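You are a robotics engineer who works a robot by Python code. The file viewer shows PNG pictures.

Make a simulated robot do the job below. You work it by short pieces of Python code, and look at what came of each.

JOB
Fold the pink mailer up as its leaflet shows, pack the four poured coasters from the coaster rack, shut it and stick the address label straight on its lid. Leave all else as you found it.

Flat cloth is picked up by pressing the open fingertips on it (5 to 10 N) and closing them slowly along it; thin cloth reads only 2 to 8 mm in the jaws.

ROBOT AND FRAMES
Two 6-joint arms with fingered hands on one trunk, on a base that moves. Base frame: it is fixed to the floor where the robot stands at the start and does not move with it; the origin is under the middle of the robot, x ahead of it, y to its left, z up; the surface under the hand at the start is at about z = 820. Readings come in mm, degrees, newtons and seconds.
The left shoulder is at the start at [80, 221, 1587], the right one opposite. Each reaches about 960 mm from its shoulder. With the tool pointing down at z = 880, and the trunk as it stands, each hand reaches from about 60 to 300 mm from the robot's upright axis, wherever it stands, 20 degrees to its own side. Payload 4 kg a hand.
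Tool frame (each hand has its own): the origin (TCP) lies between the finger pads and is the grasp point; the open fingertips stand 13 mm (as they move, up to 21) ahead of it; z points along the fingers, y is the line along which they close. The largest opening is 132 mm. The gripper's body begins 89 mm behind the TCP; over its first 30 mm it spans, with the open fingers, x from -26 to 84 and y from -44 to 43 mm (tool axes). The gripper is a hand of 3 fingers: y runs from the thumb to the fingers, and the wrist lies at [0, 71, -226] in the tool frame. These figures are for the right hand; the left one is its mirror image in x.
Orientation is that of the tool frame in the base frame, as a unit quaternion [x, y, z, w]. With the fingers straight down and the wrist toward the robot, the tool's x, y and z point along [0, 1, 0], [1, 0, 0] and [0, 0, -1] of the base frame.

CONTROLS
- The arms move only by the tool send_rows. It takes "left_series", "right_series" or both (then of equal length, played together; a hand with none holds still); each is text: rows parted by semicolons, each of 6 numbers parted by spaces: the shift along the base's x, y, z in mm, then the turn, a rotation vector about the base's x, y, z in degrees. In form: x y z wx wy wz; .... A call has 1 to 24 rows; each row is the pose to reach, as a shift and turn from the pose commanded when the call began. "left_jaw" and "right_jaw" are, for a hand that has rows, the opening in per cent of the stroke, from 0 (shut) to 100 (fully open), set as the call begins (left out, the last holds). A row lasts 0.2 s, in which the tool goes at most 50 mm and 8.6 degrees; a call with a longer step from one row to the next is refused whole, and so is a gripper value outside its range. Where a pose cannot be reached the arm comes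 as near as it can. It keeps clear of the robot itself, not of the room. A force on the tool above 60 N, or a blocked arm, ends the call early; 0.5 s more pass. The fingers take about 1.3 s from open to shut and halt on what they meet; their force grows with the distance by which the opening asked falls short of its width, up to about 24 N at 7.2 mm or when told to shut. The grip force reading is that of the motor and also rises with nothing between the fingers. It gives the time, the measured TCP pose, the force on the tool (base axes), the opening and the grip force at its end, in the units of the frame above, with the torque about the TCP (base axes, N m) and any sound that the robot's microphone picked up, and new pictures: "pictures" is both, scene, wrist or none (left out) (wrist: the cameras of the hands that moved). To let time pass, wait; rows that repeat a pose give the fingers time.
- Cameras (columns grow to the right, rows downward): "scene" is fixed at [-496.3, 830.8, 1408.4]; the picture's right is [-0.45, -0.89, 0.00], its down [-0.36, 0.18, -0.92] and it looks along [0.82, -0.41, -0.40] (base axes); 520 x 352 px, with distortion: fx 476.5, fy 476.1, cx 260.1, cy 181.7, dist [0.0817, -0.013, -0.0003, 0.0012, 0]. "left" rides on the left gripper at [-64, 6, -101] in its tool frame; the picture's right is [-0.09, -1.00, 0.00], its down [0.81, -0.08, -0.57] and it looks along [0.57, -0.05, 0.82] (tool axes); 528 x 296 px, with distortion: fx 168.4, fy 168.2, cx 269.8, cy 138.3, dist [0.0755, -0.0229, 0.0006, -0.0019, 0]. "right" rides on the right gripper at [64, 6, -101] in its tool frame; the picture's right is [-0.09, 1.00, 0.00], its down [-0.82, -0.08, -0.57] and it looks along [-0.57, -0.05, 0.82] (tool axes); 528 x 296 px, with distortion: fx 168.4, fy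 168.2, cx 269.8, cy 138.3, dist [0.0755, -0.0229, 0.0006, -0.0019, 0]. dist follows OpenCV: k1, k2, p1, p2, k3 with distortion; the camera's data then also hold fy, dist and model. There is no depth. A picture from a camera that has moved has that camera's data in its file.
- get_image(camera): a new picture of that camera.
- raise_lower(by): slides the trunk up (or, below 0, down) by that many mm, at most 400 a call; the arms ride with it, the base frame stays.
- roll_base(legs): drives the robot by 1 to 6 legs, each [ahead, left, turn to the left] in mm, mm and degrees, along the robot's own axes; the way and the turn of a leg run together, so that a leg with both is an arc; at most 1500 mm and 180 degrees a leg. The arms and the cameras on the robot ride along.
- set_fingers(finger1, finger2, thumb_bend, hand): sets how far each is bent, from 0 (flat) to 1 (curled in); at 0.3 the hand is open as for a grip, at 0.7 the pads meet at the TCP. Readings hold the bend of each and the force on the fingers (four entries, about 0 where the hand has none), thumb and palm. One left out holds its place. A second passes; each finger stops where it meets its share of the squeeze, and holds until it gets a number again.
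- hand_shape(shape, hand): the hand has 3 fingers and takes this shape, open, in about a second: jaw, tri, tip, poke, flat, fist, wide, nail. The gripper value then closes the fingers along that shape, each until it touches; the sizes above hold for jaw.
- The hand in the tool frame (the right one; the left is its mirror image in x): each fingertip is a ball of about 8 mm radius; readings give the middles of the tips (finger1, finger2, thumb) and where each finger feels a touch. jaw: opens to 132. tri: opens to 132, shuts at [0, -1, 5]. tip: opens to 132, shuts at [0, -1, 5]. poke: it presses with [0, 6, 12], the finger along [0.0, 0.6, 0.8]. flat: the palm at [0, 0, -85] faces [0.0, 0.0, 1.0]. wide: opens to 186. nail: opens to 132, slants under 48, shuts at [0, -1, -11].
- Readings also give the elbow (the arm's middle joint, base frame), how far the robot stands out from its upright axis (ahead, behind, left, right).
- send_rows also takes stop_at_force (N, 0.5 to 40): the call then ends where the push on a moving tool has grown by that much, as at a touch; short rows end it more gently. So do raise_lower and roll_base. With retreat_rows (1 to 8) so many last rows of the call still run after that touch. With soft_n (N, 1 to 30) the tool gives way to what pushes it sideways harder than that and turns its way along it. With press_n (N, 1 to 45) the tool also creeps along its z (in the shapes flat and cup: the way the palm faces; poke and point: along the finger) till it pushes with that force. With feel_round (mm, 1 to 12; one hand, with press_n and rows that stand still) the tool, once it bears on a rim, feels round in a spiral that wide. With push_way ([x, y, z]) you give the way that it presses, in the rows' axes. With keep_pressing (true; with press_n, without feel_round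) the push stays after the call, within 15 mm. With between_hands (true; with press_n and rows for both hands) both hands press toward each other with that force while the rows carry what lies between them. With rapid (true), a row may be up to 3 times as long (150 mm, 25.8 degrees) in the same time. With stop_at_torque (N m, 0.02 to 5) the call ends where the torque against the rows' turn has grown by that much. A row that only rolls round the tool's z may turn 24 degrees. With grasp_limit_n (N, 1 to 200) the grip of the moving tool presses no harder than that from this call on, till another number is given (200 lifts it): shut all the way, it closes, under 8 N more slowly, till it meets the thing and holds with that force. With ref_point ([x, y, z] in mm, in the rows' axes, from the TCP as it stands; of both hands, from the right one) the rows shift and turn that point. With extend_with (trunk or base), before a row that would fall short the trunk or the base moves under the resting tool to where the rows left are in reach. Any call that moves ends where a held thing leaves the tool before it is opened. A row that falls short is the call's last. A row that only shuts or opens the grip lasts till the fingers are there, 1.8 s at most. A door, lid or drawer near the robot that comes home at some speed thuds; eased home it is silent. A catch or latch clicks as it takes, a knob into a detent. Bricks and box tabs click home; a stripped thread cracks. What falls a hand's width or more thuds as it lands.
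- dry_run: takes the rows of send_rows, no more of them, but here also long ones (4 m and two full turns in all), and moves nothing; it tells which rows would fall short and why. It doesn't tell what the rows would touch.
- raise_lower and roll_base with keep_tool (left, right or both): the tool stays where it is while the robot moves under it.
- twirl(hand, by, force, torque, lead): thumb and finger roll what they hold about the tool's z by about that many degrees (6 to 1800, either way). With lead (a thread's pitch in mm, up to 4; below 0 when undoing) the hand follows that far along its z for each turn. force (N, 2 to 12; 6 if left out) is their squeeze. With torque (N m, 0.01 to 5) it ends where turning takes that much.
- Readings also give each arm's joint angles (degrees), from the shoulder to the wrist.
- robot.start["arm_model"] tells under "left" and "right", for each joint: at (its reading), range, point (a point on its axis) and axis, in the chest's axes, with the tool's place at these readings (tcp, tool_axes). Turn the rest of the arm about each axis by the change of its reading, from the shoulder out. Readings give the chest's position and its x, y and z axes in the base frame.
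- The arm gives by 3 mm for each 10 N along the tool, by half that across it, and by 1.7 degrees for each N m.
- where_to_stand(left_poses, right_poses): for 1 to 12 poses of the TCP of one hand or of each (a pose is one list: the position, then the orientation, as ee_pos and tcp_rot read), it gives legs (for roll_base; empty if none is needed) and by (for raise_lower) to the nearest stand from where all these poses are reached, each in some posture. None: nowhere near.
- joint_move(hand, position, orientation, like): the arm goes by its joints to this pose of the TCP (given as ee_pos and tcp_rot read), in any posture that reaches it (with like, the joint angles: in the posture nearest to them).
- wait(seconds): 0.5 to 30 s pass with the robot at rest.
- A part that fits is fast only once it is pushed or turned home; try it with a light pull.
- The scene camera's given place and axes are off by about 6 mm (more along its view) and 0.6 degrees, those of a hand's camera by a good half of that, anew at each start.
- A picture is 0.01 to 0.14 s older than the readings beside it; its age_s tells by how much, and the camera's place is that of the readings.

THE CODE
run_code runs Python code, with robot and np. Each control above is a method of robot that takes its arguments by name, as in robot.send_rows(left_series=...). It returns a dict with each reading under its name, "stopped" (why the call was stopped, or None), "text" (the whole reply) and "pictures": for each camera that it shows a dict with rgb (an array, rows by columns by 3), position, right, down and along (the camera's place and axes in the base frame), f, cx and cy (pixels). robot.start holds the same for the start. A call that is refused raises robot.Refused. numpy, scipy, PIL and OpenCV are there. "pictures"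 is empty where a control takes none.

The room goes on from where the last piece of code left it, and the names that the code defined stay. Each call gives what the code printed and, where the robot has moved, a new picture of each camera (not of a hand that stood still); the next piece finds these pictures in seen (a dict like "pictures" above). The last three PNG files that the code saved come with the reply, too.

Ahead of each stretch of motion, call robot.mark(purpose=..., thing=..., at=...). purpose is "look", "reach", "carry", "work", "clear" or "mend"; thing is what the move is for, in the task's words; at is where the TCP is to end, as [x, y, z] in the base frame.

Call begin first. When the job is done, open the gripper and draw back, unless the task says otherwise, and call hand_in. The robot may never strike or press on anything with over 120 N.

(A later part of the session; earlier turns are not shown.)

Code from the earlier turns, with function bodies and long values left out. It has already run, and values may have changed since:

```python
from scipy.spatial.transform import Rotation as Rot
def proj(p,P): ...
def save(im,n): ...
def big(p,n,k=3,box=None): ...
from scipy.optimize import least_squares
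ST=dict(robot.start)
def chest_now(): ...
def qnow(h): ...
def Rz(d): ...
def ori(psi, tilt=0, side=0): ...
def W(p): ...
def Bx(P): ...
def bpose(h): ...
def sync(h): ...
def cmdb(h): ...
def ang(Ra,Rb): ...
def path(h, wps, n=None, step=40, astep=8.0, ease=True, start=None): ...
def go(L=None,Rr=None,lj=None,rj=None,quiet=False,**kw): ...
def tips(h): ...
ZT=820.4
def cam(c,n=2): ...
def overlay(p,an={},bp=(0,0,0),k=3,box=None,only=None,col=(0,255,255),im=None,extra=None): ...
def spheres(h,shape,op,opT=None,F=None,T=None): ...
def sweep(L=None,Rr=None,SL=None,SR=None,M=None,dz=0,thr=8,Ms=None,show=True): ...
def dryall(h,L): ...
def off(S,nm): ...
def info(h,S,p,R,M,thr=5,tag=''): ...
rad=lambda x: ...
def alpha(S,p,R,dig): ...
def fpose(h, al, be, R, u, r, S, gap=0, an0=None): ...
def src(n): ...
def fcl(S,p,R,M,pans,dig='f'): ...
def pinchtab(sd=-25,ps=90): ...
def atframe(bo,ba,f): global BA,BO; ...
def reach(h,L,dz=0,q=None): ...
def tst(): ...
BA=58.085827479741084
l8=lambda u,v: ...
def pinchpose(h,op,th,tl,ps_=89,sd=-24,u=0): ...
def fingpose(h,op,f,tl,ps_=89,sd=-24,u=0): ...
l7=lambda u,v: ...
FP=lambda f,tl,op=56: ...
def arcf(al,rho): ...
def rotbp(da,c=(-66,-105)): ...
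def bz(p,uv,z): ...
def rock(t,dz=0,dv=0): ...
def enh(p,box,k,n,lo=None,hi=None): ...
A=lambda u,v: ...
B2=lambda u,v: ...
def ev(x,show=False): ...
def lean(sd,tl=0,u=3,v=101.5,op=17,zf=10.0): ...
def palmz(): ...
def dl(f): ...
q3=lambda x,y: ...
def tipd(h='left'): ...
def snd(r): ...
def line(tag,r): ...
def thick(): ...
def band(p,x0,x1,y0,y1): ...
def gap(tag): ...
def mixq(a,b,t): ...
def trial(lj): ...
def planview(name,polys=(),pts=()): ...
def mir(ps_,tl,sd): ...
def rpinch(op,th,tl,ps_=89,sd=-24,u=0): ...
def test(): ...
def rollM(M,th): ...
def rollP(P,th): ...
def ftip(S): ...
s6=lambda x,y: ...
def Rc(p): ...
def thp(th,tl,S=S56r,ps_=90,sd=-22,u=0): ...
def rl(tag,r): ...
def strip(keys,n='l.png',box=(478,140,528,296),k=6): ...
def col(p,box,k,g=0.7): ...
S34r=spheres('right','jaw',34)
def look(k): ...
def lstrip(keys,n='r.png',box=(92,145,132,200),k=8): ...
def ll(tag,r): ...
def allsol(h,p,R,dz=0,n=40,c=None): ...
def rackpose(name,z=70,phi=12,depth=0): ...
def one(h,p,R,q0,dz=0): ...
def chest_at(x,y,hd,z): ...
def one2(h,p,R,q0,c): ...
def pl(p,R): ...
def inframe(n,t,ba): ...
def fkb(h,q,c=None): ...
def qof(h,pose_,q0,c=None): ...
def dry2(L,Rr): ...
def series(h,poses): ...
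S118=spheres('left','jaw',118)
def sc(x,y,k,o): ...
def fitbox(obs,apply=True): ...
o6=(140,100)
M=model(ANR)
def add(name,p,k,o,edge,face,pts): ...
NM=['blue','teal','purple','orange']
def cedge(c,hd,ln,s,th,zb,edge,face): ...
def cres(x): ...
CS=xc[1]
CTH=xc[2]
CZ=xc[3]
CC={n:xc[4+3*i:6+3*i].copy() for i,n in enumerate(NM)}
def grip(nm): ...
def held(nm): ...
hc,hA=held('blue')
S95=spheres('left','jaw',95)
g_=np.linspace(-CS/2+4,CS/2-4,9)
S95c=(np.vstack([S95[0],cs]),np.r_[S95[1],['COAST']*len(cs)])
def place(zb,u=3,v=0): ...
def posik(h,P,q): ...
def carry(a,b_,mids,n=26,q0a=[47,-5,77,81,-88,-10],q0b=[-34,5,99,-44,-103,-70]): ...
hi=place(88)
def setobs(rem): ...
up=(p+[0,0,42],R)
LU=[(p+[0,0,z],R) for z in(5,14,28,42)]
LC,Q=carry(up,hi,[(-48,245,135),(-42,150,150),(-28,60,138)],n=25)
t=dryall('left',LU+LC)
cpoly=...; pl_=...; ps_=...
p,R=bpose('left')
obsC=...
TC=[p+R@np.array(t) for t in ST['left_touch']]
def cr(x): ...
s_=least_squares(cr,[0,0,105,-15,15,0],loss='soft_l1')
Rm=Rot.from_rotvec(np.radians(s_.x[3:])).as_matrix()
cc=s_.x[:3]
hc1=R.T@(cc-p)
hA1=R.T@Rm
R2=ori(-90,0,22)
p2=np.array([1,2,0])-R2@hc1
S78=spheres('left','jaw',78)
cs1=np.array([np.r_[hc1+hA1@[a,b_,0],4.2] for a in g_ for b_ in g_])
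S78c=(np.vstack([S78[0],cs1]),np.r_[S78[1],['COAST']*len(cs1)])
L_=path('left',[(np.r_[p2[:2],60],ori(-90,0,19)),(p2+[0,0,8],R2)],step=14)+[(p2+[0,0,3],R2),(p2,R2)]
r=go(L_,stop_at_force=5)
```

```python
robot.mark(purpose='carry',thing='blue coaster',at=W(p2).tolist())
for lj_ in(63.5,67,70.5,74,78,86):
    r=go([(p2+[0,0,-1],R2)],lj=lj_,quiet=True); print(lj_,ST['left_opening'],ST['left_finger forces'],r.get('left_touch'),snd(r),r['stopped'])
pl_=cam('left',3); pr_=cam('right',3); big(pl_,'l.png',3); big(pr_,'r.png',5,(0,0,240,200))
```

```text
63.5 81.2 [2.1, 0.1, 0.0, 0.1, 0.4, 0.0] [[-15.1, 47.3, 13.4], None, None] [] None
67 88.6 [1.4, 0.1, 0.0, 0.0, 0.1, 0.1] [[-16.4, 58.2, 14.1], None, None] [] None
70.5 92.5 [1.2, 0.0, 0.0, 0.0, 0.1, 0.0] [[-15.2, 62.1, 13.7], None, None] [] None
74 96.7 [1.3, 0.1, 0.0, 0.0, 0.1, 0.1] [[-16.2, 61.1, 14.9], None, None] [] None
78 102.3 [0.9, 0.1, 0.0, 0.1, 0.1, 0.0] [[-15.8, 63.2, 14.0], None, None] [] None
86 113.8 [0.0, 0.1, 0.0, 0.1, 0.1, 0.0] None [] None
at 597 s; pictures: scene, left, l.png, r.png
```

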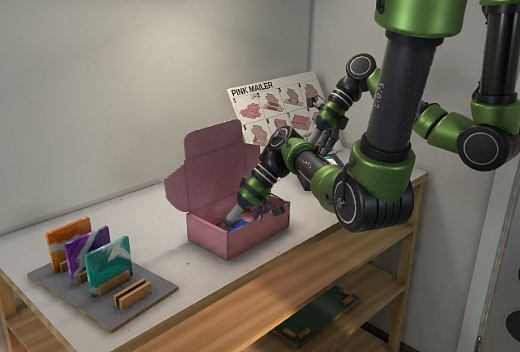

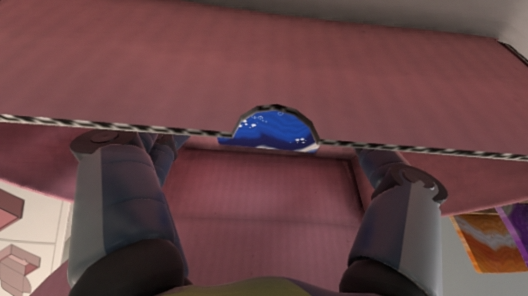

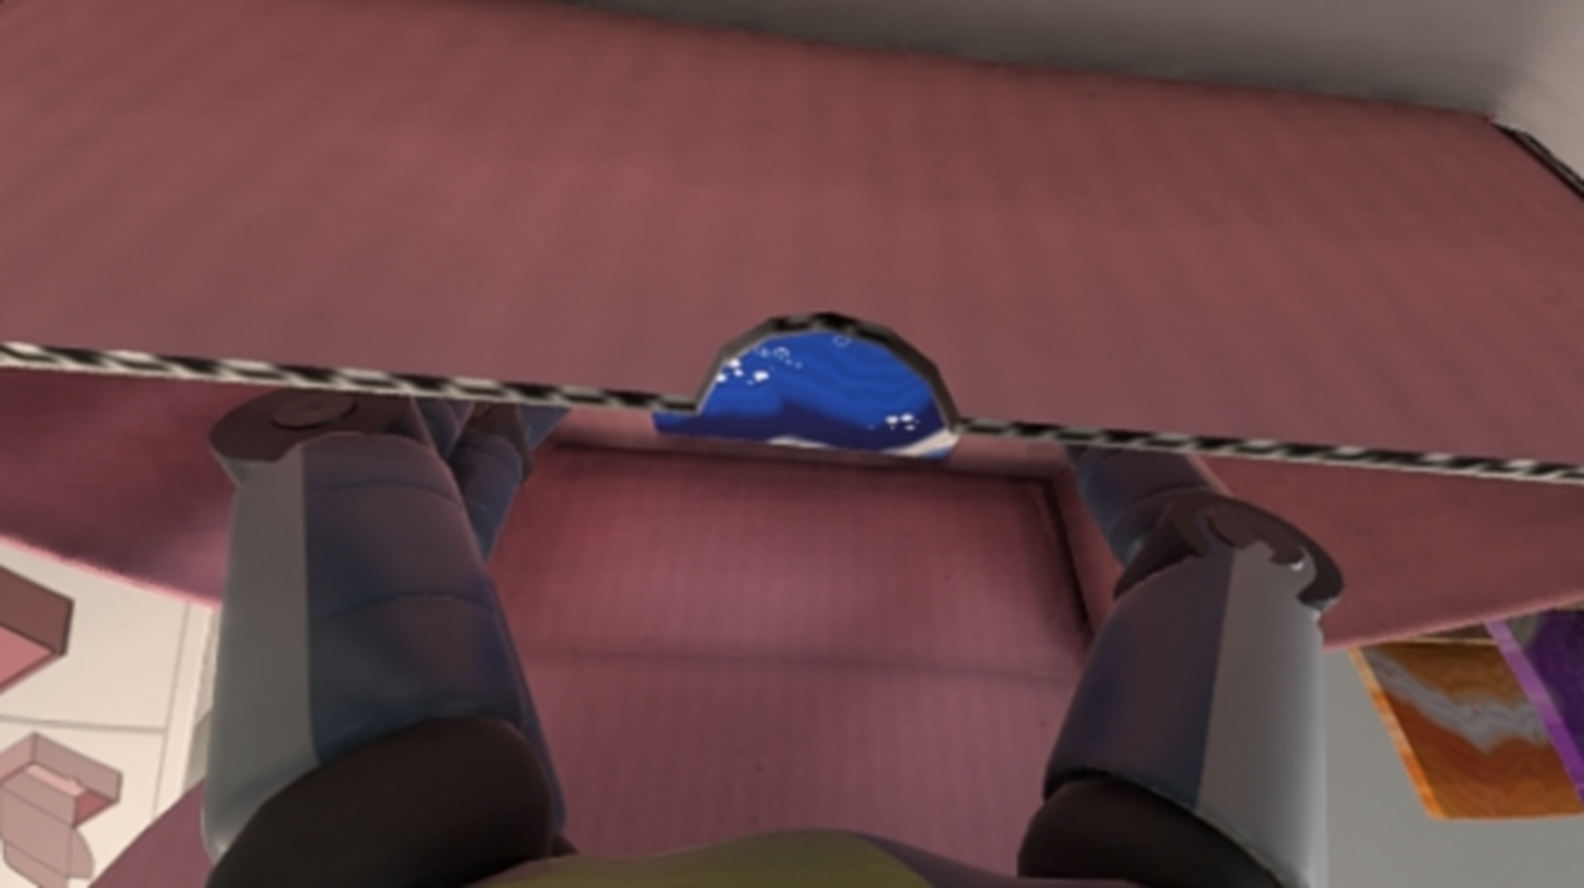

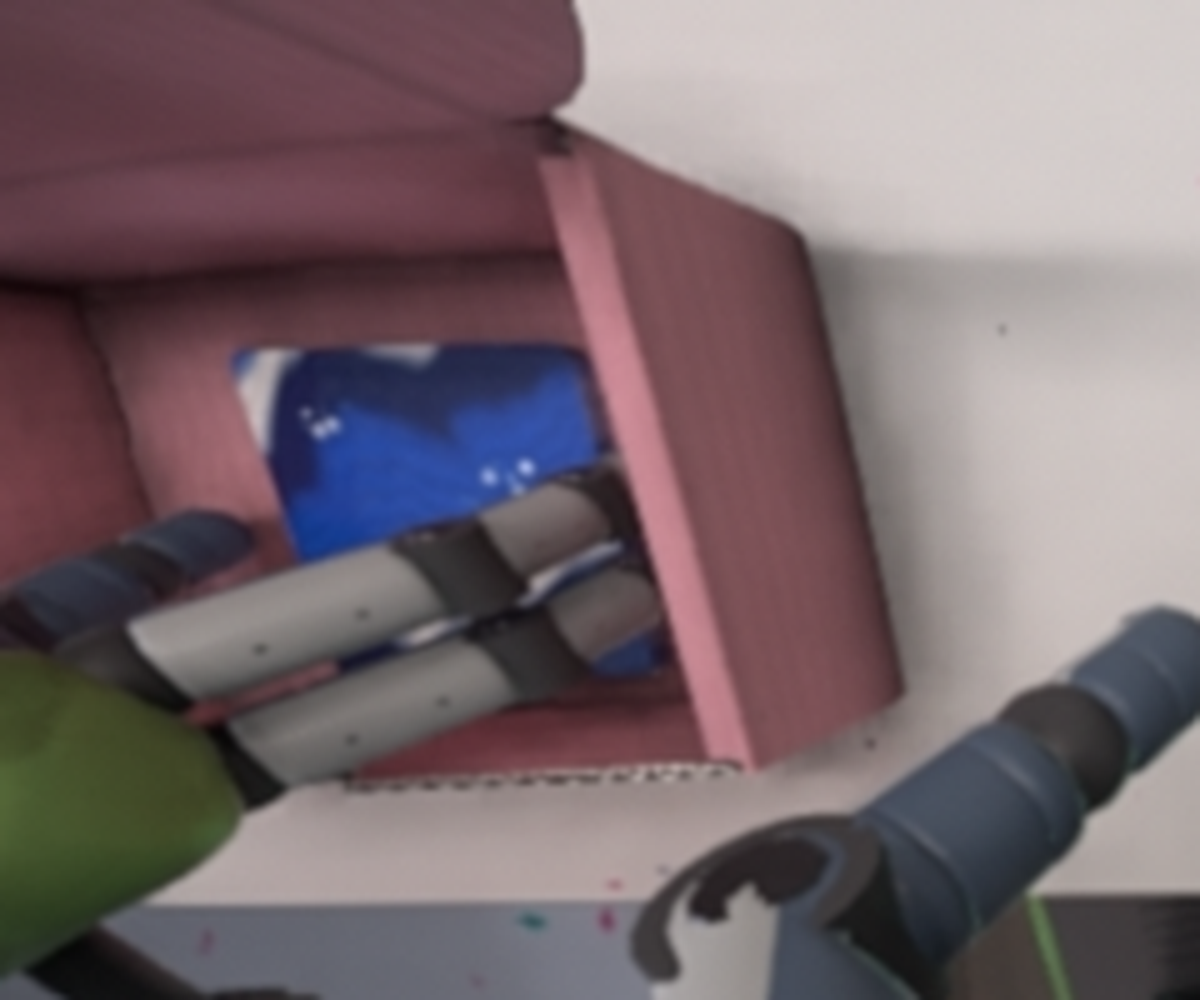

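```python
for xy in((230,348),(587,343),(668,674),(300,555)): print(np.round(bz(pr_,sc(*xy,5,(0,0)),9.7),1))
PHI=7; ZG=67; HOFF=3.8
hc,hA=held('teal'); print(np.round(hc,1))
cs=np.array([np.r_[hc+hA@[0,a,b_],4.2] for a in g_ for b_ in g_ if max(abs(a),abs(b_))>CS/2-5 or (a==0)])
S95c=(np.vstack([S95[0],cs]),np.r_[S95[1],['COAST']*len(cs)])
def place(zb,u=3,v=0,sd=None,yaw=0):
    R=ori(-90+yaw,0,PHI if sd is None else sd); return np.array([u,v,zb+CTH/2])-R@hc,R
ch=chest_now(); setobs(NM[1:])
def backpath(nm,start):
    p,R=grip(nm); pre=(p-R[:,2]*42+[0,0,6],R); top=(np.array([-8,2,88.]),ori(-90,0,17))
    mids=[(-30,62,138),(-46,150,150),(min(pre[0][0]-18,-45),250,122)]
    if pre[0][0]>30: mids=mids[:2]+[(-25,255,128)]
    LC,Q=carry(top,pre,mids,n=25,q0a=[-34,5,99,-44,-103,-70],q0b=[40,5,70,81,-80,-10])
    return path('left',[top],step=22,start=start)+LC
sync('left'); LBk=backpath('teal',cmdb('left'))
sweep(LBk,None,S118,S34r,M,thr=12); print(dryall('left',LBk),max(ang(a[1],b_[1]) for a,b_ in zip(LBk,LBk[1:])))
print([np.round(x[0]).astype(int).tolist() for x in LBk[-8:]])
```

```text
[[43.1 49.3  9.7]]
[[ 39.3 -48.7   9.7]]
[[-54.5 -44.1   9.7]]
[[-13.6  51.2   9.7]]
[11.1 -0.   5.2]
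29 rows {'l J6': (10.3, 3)}
  end q {'left': [44, -2, 72, 86, -86, -15], 'right': [10, -13, 127, 41, -95, 90]}
every row is in reach 7.85948345465329
[[-46, 244, 125], [-43, 257, 119], [-40, 270, 112], [-35, 283, 106], [-30, 295, 99], [-25, 308, 92], [-19, 320, 85], [-14, 332, 78]]
at 597 s; pictures: scene
```

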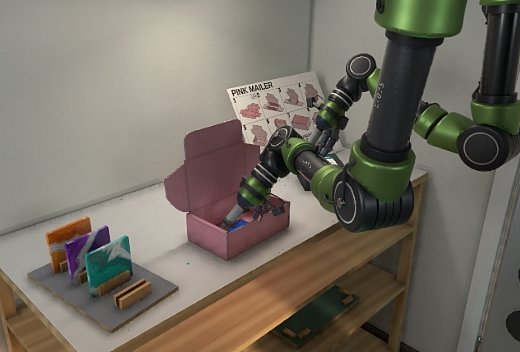

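```python
def fetch(nm,LBk,lim=12):
    p,R=grip(nm); L_=LBk+path('left',[(p-R[:,2]*22+[0,0,1],R),(p-R[:,2]*8,R),(p,R)],n=3,start=LBk[-1])
    robot.mark(purpose='reach',thing=nm+' coaster',at=W(p).tolist())
    r=go(L_,lj=88,quiet=True)
    e=bpose('left')[0]-p; print('err',np.round(e,1),round(ang(bpose('left')[1],R),1),r['stopped'],snd(r))
    if r['stopped']: return r
    pg=p-np.where(np.abs(e)>0.7,e,0)
    r=go([(pg,R)]*3,lj=64,grasp_limit_n=lim); print(ST['left_fingertips'])
    return r
r=fetch('teal',LBk)
pl_=cam('left',3); big(pl_,'l.png',3); pr_=cam('right',3); big(pr_,'r.png',5,(0,0,240,200))
```

```text
err [ 0.6 -2.  -2.2] 0.3 None []
t 605.5 stopped: None chest z 1453.5
  left box [ 28.2 335.4  68.4] err [ 0.3 -1.8 -0.8] 0.5 F [-0.4  0.   1. ] open 90.5 ff [5.6, 6.6, 0.0, 0.0, 12.5, 0.0]
  right box [ -31.7 -256.4  150. ] err [2.8 0.5 0. ] 0.2 F [-0.6 -0.5 -0.2] open 34.5 ff [0.0, 0.1, 0.0, 0.0, 0.0, 0.0]
     left_mean force: [-0.15, -0.25, 0.25]
     left_touch: [[-11.4, 48.6, 3.8], [11.2, 47.8, 5.7], [0.1, -47.2, 4.3]]
     right_mean force: [-0.03, 0.12, -0.06]
     left joints allow a turn about the tool's z of: [140.0, -100.0]
     stops so far: 1, the hardest at 64 N
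[[-11.6, 53.5, 5.1], [12.5, 53.8, 5.0], [-0.1, -53.0, 4.3]]
at 606 s; pictures: scene, left, l.png, r.png
```

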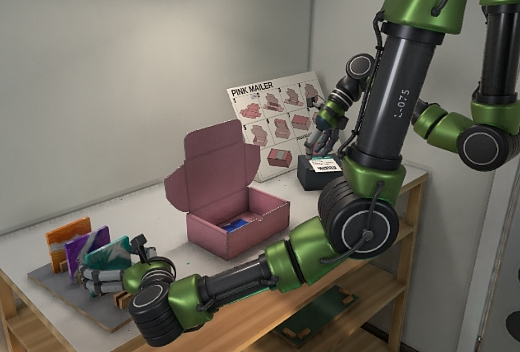

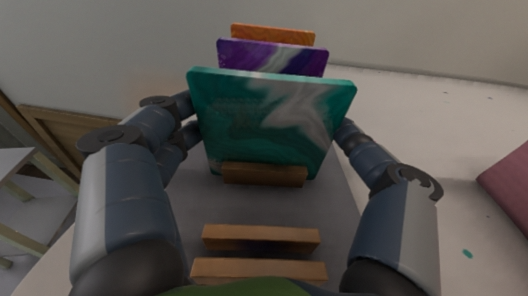

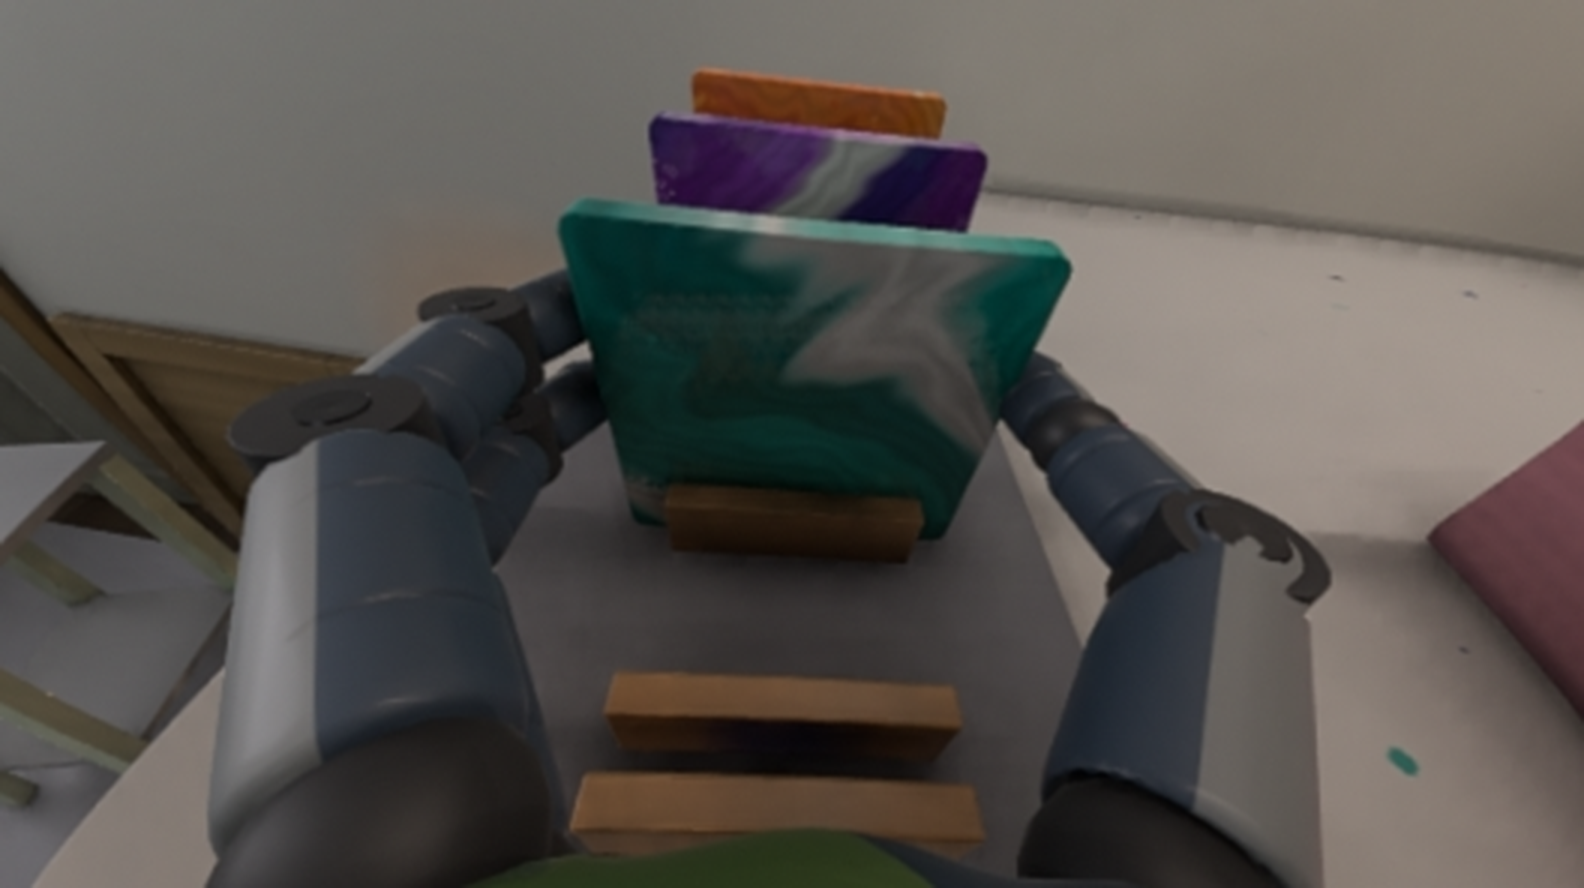

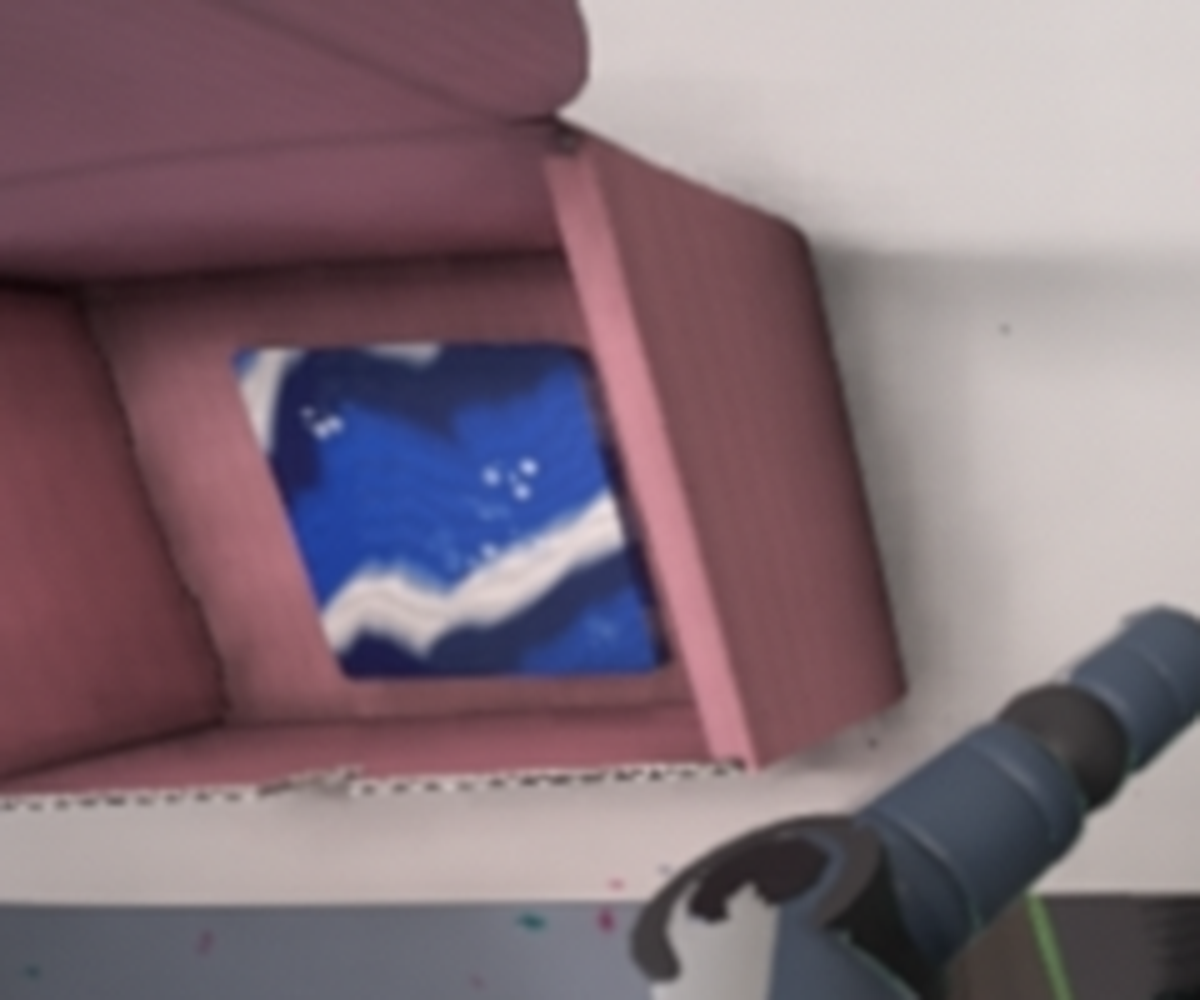

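```python
def bring(nm,u,v,yaw,zb):
    pc,R=cmdb('left'); p=pc; up=(p+[0,0,40],R); hi=place(82,u+3,v,sd=PHI+8,yaw=yaw)
    LU=[(p+[0,0,z],R) for z in(4,13,26,40)]
    mids={'teal':[(-28,255,130),(-44,150,150),(-30,60,136)],'purple':[(10,275,130),(-38,165,150),(-32,62,136)],'orange':[(45,290,130),(-32,175,150),(-32,62,136)]}[nm]
    LC,Q=carry(up,hi,mids,n=26,q0a=qnow('left'))
    setobs(NM[NM.index(nm)+1:]); res=sweep(LU+LC,None,S95c,S34r,M,thr=12); t=dryall('left',LU+LC); print(t,max(ang(a[1],b_[1]) for a,b_ in zip(LC,LC[1:])))
    if not t.startswith('every') or any(v_[0]<5 and 'J' not in k for k,v_ in res.items() if 'COAST-coast' not in k): return None
    robot.mark(purpose='carry',thing=nm+' coaster',at=W(place(zb,u,v,yaw=yaw)[0]).tolist())
    t0=np.array(ST['left_touch'])
    r=go(LU,quiet=True); print('lift',ST['left_opening'],ST['left_finger forces'],r.get('left_touch'),np.round(Rz(BA).T@ST['left_force'],1),r['stopped'])
    if r['stopped'] or any(x is None for x in r['left_touch']) or np.abs(np.array(r['left_touch'])[:,2]-t0[:,2]).max()>3: return r
    r=go(LC); print(snd(r),ST['left_fingertips']); return r
r=bring('teal',-4,3,-1.5,9.7)
pl_=cam('left',3); ps_=cam('scene',3)
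ex={k:M[k] for k in('base','F','B')}; ex['c']=cpoly(); print(np.round(ex['c'],1))
save(overlay(pl_,extra=ex,k=3),'l.png')
```

```text
30 rows {'l COAST-coast': (8.0, 0), 'l J6': (9.9, 29)}
  end q {'left': [-34, 6, 97, -44, -105, -70], 'right': [11, -13, 127, 41, -95, 89]}
every row is in reach 7.651701629644034
lift 89.7 [5.5, 6.6, 0.0, 0.0, 12.5, 0.1] [[-11.6, 48.0, 2.2], [11.6, 48.2, 4.4], [0.6, -47.1, 3.7]] [-0.1 -0.7 -0.3] None
t 613.5 stopped: None chest z 1452.0
  left box [-15.1   0.7  88.6] err [-2.  -2.6  0.8] 0.5 F [-0.9  0.  -0.3] open 89.7 ff [5.3, 6.6, 0.0, 0.0, 12.2, 0.0]
  right box [ -31.8 -257.2  149.9] err [ 2.7 -0.3 -0.1] 0.2 F [-0.   0.2 -0.5] open 34.5 ff [0.0, 0.0, 0.0, 0.0, 0.0, 0.0]
     left_touch: [[-11.2, 48.5, 1.4], [11.3, 47.5, 5.3], [-0.6, -47.0, 4.1]]
     left joints allow a turn about the tool's z of: [100.0, -10.0]
     stops so far: 1, the hardest at 64 N
[] [[-11.6, 53.5, 5.1], [12.5, 53.8, 5.0], [-0.1, -53.0, 4.3]]
[[-51.9 -45.6  83.3]
 [ 41.9 -48.5  97.1]
 [ 44.9  46.4  96.9]
 [-49.   49.3  83.1]]
at 613 s; pictures: scene, left, l.png
```

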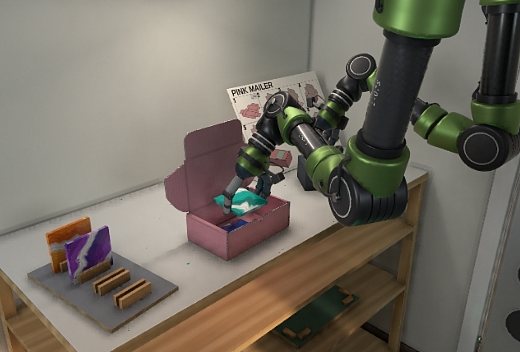

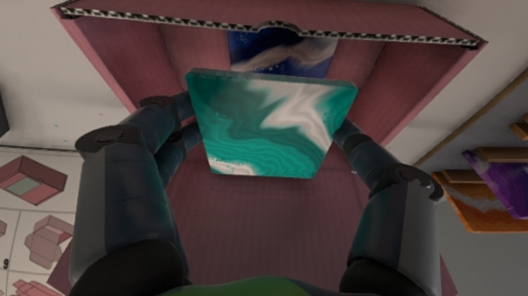

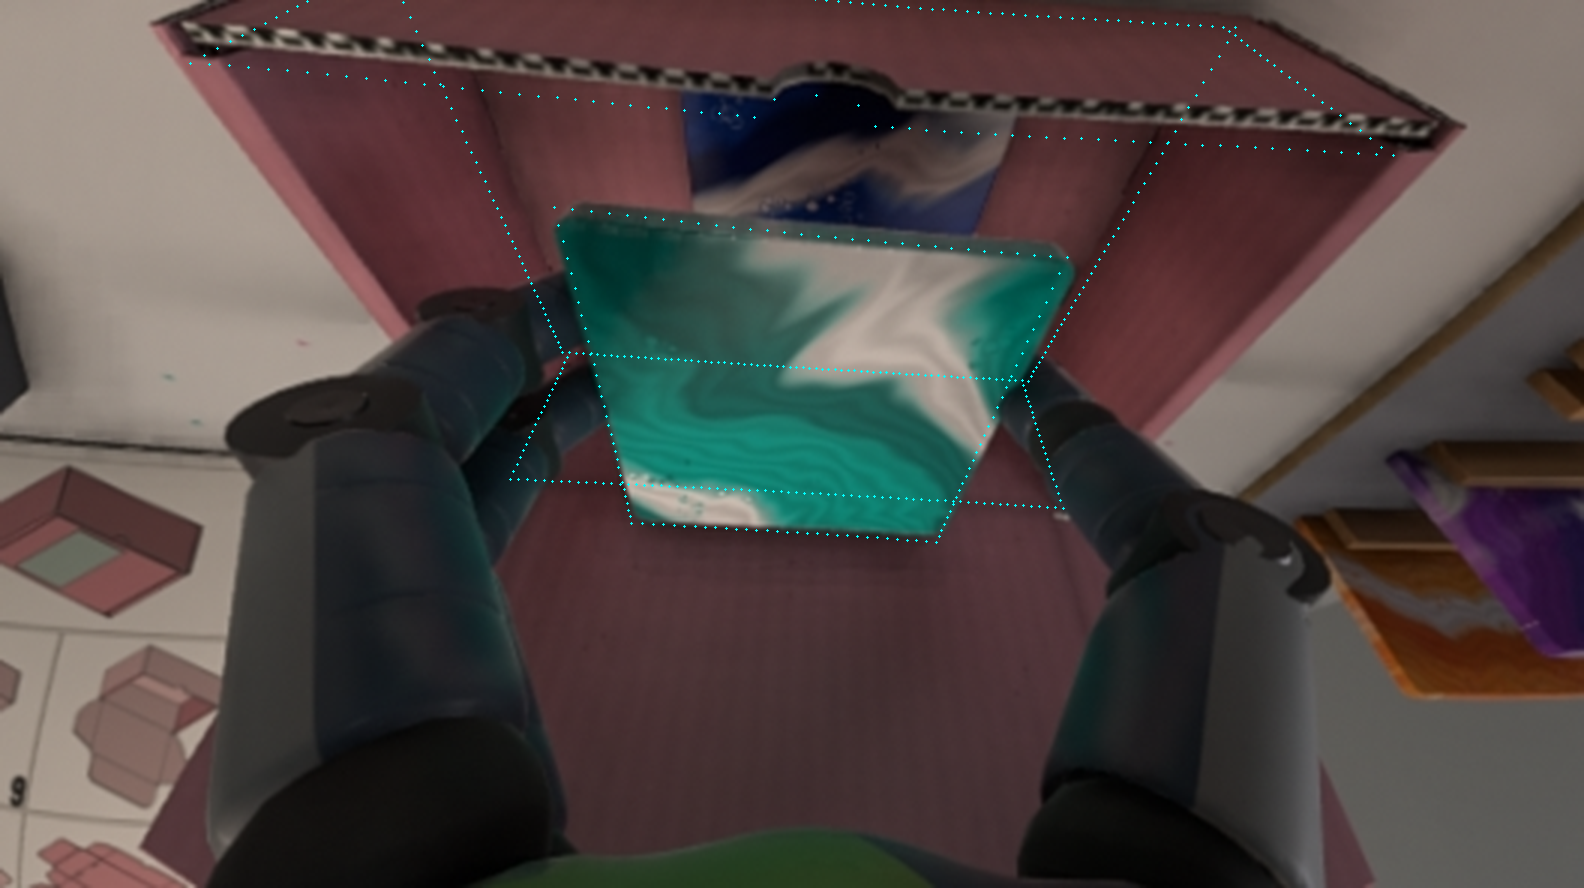

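```python
def setdown(nm,u,v,yaw,zb):
    pa=place(zb+9,u,v,yaw=yaw); L_=path('left',[place(52,u+1,v,sd=PHI+3,yaw=yaw),pa],step=16)
    robot.mark(purpose='carry',thing=nm+' coaster',at=W(place(zb,u,v,yaw=yaw)[0]).tolist())
    r=go(L_,quiet=True); e=bpose('left')[0]-pa[0]; print('err',np.round(e,1),ST['left_finger forces'],r.get('left_touch'),r['stopped'])
    if r['stopped']: return r
    pe=place(zb-1,u,v,yaw=yaw); pe=(pe[0]-e,pe[1])
    r=go(path('left',[pe],n=3),stop_at_force=2.5,quiet=True); print('down',np.round(cpoly().mean(0)-[0,0,CTH],1),np.round(Rz(BA).T@ST['left_force'],1),r['stopped'],np.round(tips('left')[:,2],1))
    pc=cmdb('left'); r=go([pc]*2,lj=86,quiet=True); print(ST['left_opening'],ST['left_finger forces'],snd(r)); sync('left'); return r
r=setdown('teal',-4,3,-1.5,9.7)
pr_=cam('right',3); big(pr_,'r.png',5,(0,0,240,200))
```

```text
err [ 0.4 -3.  -2. ] [5.2, 6.6, 0.1, 0.0, 12.3, 0.1] [[-10.6, 48.8, 2.2], [11.4, 48.1, 4.1], [0.7, -46.4, 4.2]] None
down [-4.6  2.7 13.6] [ 0.4 -0.4  0.7] stopped in row 3 (left hand): the force on the tool changed by as much as was asked; the commanded pose now lies on the row's line, as far along as the tool got [14.3 17.4 16.9]
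113.5 [0.1, 0.0, 0.0, 0.0, 0.0, 0.0] []
at 618 s; pictures: scene, left, r.png
```

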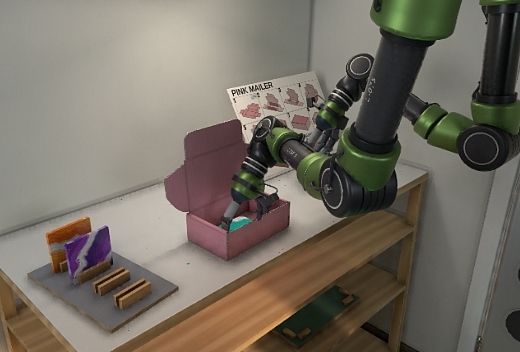

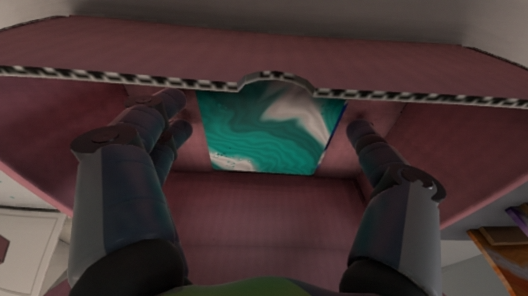

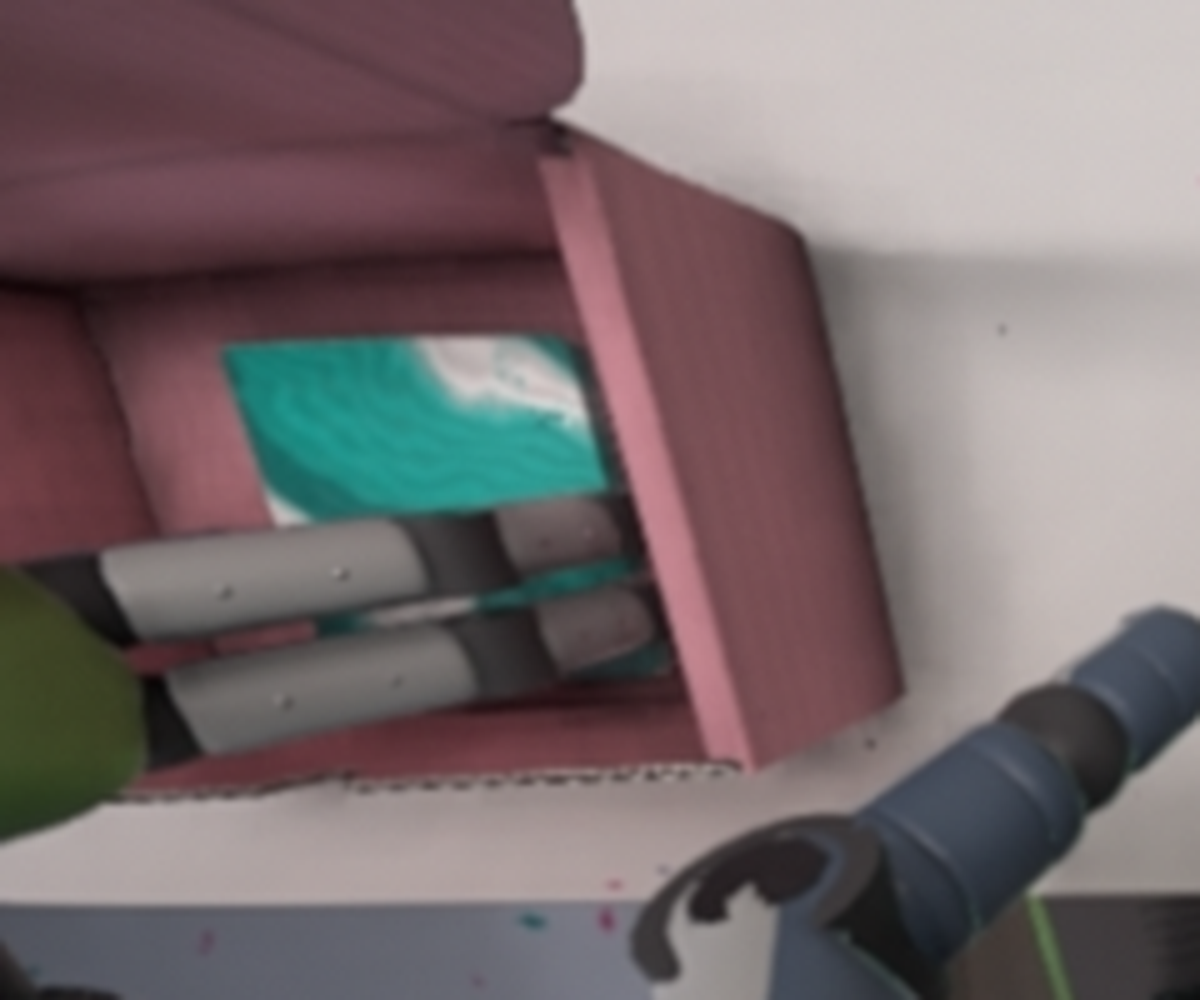

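```python
ch=chest_now(); setobs(NM[2:]); LBk=backpath('purple',cmdb('left'))
res=sweep(LBk,None,S118,S34r,M,thr=12); t=dryall('left',LBk); print(t)
if t.startswith('every') and not any(v_[0]<6 and 'J' not in k for k,v_ in res.items()):
    r=fetch('purple',LBk)
    pl_=cam('left',2); big(pl_,'l.png',2); pr_=cam('right',3); big(pr_,'r.png',4,(0,0,240,200))
```

```text
29 rows {'l J6': (10.3, 3)}
  end q {'left': [37, 6, 63, 88, -79, -16], 'right': [10, -13, 127, 41, -95, 90]}
every row is in reach
err [-3.8 -0.7 -2.8] 0.3 None []
t 626.6 stopped: None chest z 1451.5
  left box [ 96.2 340.3  67.6] err [-1.2 -0.7 -2.2] 0.3 F [ 0.3 -0.1 -0.2] open 89.5 ff [4.9, 6.3, 0.0, 0.0, 11.9, 0.1]
  right box [ -31.7 -256.3  150. ] err [2.8 0.6 0. ] 0.2 F [0.6 0.3 0.6] open 34.5 ff [0.0, 0.0, 0.0, 0.0, 0.1, 0.0]
     left_mean force: [-0.02, -0.05, 0.05]
     left_touch: [[-10.9, 47.9, -0.9], [12.2, 48.5, 3.3], [0.3, -46.9, 2.2]]
     right_mean force: [0.05, 0.06, -0.14]
     left joints allow a turn about the tool's z of: [150.0, -100.0]
     stops so far: 1, the hardest at 64 N
[[-11.7, 51.0, 6.3], [11.5, 53.8, 4.9], [-0.6, -52.8, 3.7]]
at 627 s; pictures: scene, left, l.png, r.png
```

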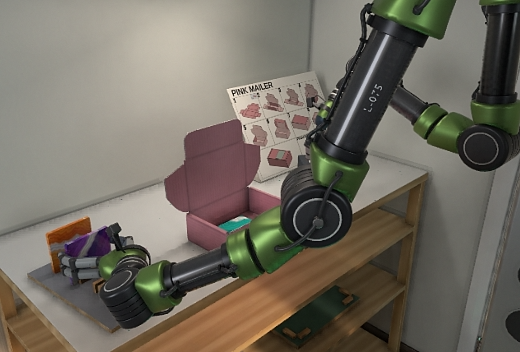

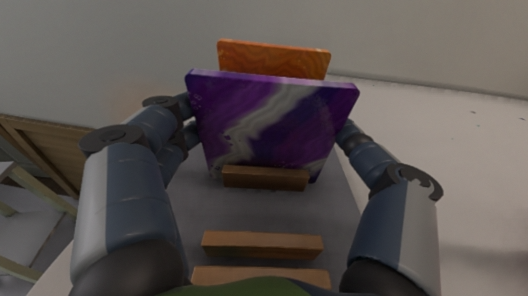

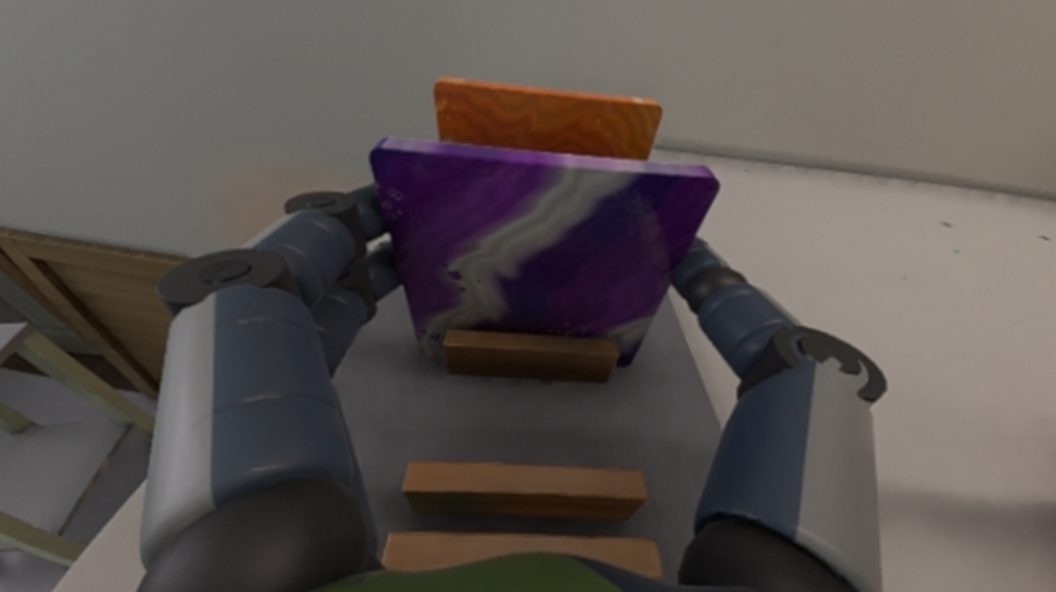

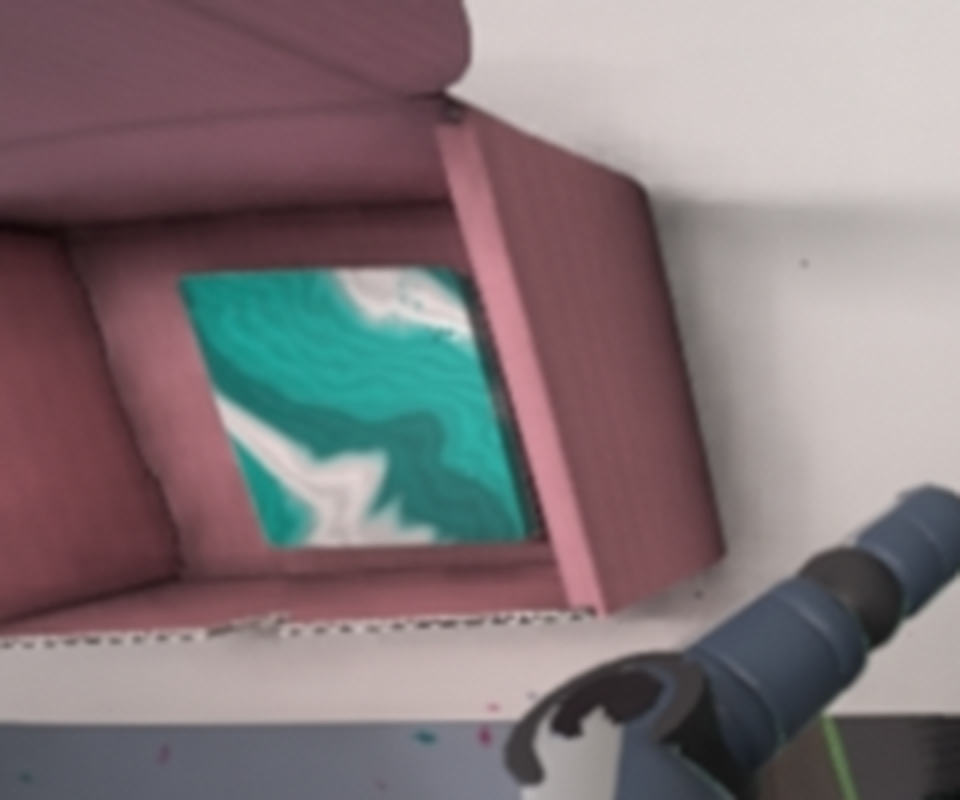

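```python
p,R=grip('purple'); pc,_=cmdb('left')
robot.mark(purpose='mend',thing='purple coaster',at=W(p).tolist())
r=go([(pc,R)]*1,lj=77,quiet=True); sync('left'); pm=cmdb('left')[0]; print(np.round(pm-p,1))
pn=p-R[:,2]*0.6
r=go([(pn,R)]*2,quiet=True); print(np.round(bpose('left')[0]-p,1))
r=go([(pn,R)]*2,lj=64,grasp_limit_n=11); print(ST['left_fingertips'],np.round(bpose('left')[0]-p,1))
```

```text
[2.5 0.  0.5]
[-0.3  1.2  3. ]
t 629.7 stopped: None chest z 1451.5
  left box [ 93.3 341.5  69.9] err [0.3 1.3 2.8] 0.3 F [0.2 1.3 0.5] open 88.4 ff [5.5, 6.7, 0.0, 0.1, 11.7, 0.0]
  right box [ -31.7 -256.3  150. ] err [2.8 0.6 0. ] 0.2 F [-0.5  0.4  0.3] open 34.5 ff [0.0, 0.0, 0.1, 0.0, 0.0, 0.0]
     left_mean force: [0.1, -0.19, -0.06]
     left_touch: [[-10.8, 47.5, 0.9], [11.6, 48.0, 4.4], [0.1, -47.1, 4.1]]
     right_mean force: [0.16, 0.21, 0.05]
     left joints allow a turn about the tool's z of: [150.0, -100.0]
     stops so far: 1, the hardest at 64 N
[[-12.4, 52.5, 4.6], [11.9, 54.3, 5.7], [-0.2, -53.3, 3.8]] [-0.3  1.3  2.9]
at 630 s; pictures: scene
```

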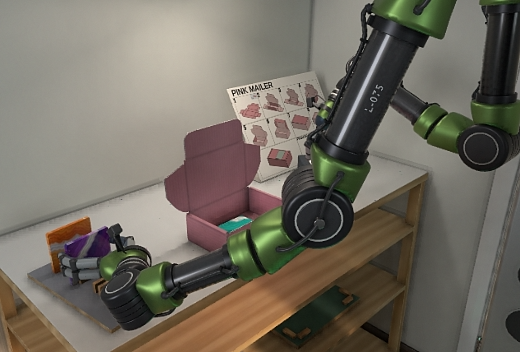

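```python
def heldnow(nm):
    p,R=bpose('left'); c=Bx(np.r_[CC[nm],ZT+CZ+CS/2]); h=R.T@(c-p); h[1]=0; return h
hc=heldnow('purple'); print(np.round(hc,1)); ch=chest_now()
r=bring('purple',-4,3,-1.5,17)
pl_=cam('left',2)
ex={k:M[k] for k in('base','F','B')}; ex['c']=cpoly(); print(np.round(ex['c'],1))
save(overlay(pl_,extra=ex,k=2),'l.png')
```

```text
[14.   0.   5.7]
30 rows {'l COAST-table': (11.8, 0), 'l COAST-coast': (7.9, 0), 'l J6': (9.5, 29)}
  end q {'left': [-34, 6, 97, -44, -105, -71], 'right': [11, -13, 127, 41, -96, 90]}
every row is in reach 7.766972113139512
lift 88.2 [5.3, 6.3, 0.0, 0.1, 12.1, 0.0] [[-10.7, 47.8, 0.8], [11.8, 47.8, 5.0], [0.4, -47.2, 3.8]] [ 0.1 -0.7 -0.1] None
t 638.2 stopped: None chest z 1453.0
  left box [-13.9   5.   89.8] err [2.1 1.6 2.3] 0.3 F [ 0.6 -0.6 -0.1] open 88.1 ff [5.3, 6.3, 0.0, 0.0, 11.9, 0.0]
  right box [ -31.6 -257.2  149.9] err [ 2.9 -0.3 -0.1] 0.2 F [-0.2  0.2 -0.6] open 34.5 ff [0.1, 0.1, 0.1, 0.0, 0.0, 0.0]
     left_touch: [[-10.9, 48.8, 1.0], [12.0, 48.0, 5.6], [0.0, -46.3, 3.9]]
     left joints allow a turn about the tool's z of: [100.0, -10.0]
     stops so far: 1, the hardest at 64 N
[] [[-12.4, 52.5, 4.6], [11.9, 54.3, 5.7], [-0.2, -53.3, 3.8]]
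[[-47.4 -41.8  85. ]
 [ 46.6 -43.7  98.1]
 [ 48.6  51.2  97.9]
 [-45.4  53.1  84.9]]
at 638 s; pictures: scene, left, l.png
```

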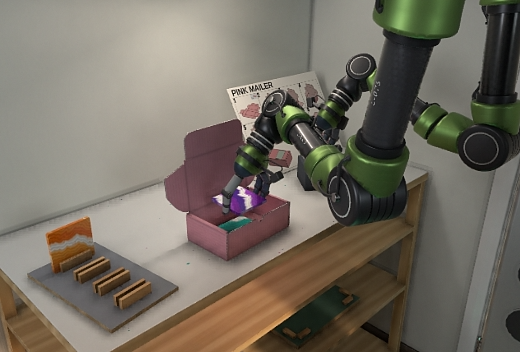

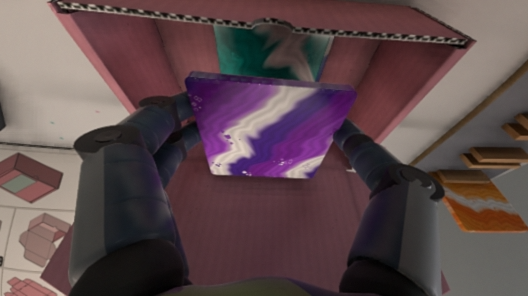

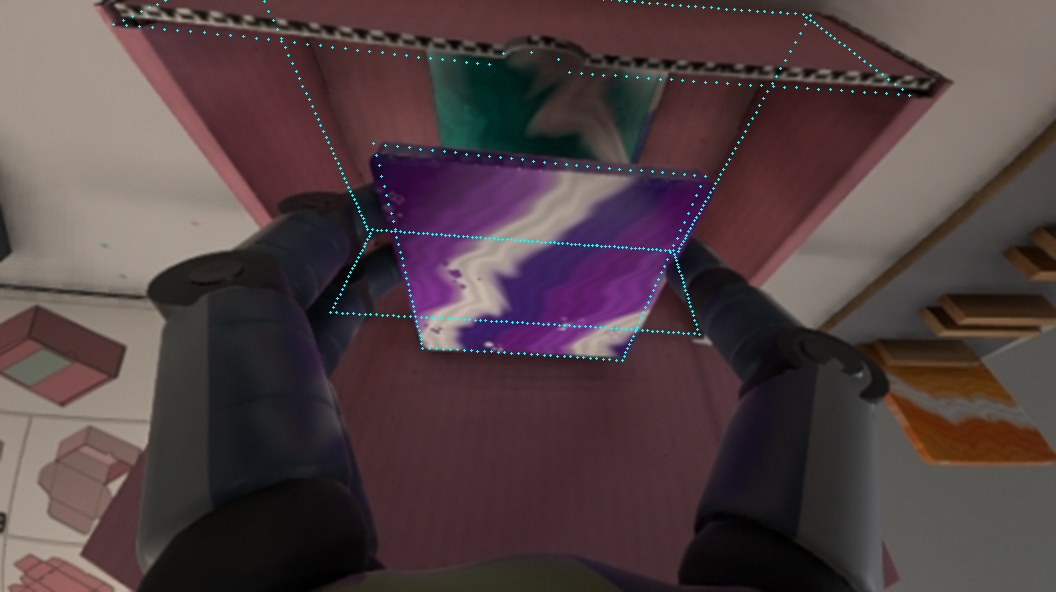

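```python
r=setdown('purple',-4,3,-1.5,17)
pr_=cam('right',2); big(pr_,'r.png',4,(0,0,240,200))
ok=max(ST['left_finger forces'])<0.5
def fetch(nm,LBk,lim=11):
    p,R=grip(nm); p=p-R[:,2]*0.8; L_=LBk+path('left',[(p-R[:,2]*22+[0,0,1],R),(p-R[:,2]*8,R),(p,R)],n=3,start=LBk[-1])
    robot.mark(purpose='reach',thing=nm+' coaster',at=W(p).tolist())
    r=go(L_,lj=88,quiet=True)
    e=bpose('left')[0]-p; print('err',np.round(e,1),round(ang(bpose('left')[1],R),1),r['stopped'],snd(r))
    if r['stopped']: return r
    pg=p-0.4*np.where(np.abs(e)>1.2,e,0)
    r=go([(pg,R)]*3,lj=64,grasp_limit_n=lim); print(ST['left_fingertips'],np.round(bpose('left')[0]-grip(nm)[0],1))
    return r
ch=chest_now(); setobs(NM[3:]); LBk=backpath('orange',cmdb('left'))
res=sweep(LBk,None,S118,S34r,M,thr=12); t=dryall('left',LBk+[grip('orange')]); print(t)
if ok and t.startswith('every') and not any(v_[0]<6 and 'J' not in k for k,v_ in res.items()):
    r=fetch('orange',LBk)
    pl_=cam('left',2); big(pl_,'l.png',2); pr_=cam('right',3); big(pr_,'r.png',4,(0,0,240,200))
```

```text
err [1.2 2.3 2.4] [5.2, 6.3, 0.0, 0.0, 11.9, 0.0] [[-11.4, 47.2, 1.3], [11.4, 47.6, 4.7], [0.1, -46.8, 4.7]] None
down [-5.2  2.7 17.4] [-0.1  0.   1.2] None [19.  20.8 21.2]
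112.5 [0.0, 0.0, 0.0, 0.1, 0.0, 0.1] []
28 rows {'l J6': (10.3, 2), 'l palm-coast': (29.2, 27)}
  end q {'left': [32, 16, 49, 91, -74, -20], 'right': [10, -13, 127, 41, -95, 90]}
every row is in reach
err [ 0.2  2.3 -0.2] 0.3 None []
t 651.3 stopped: None chest z 1452.6
  left box [157.1 346.4  66.6] err [-0.3  1.7 -0.5] 0.3 F [ 0.2 -1.1  0.6] open 89.3 ff [4.4, 6.1, 0.0, 0.1, 10.8, 0.0]
  right box [ -31.9 -255.8  148.2] err [ 2.6  1.1 -1.8] 0.2 F [ 0.2 -0.4  0. ] open 34.5 ff [0.1, 0.1, 0.0, 0.1, 0.0, 0.1]
     left_mean force: [-0.32, -0.46, -0.08]
     left_touch: [[-10.7, 48.8, 2.1], [10.5, 47.8, 5.0], [-0.2, -47.1, 4.2]]
     right_mean force: [0.19, 0.05, -0.27]
     left joints allow a turn about the tool's z of: [220.0, -10.0]
     stops so far: 1, the hardest at 64 N
[[-11.8, 53.1, 5.2], [11.3, 53.4, 5.3], [0.7, -54.2, 4.0]] [-1.   0.7 -0.4]
at 651 s; pictures: scene, left, l.png, r.png
```

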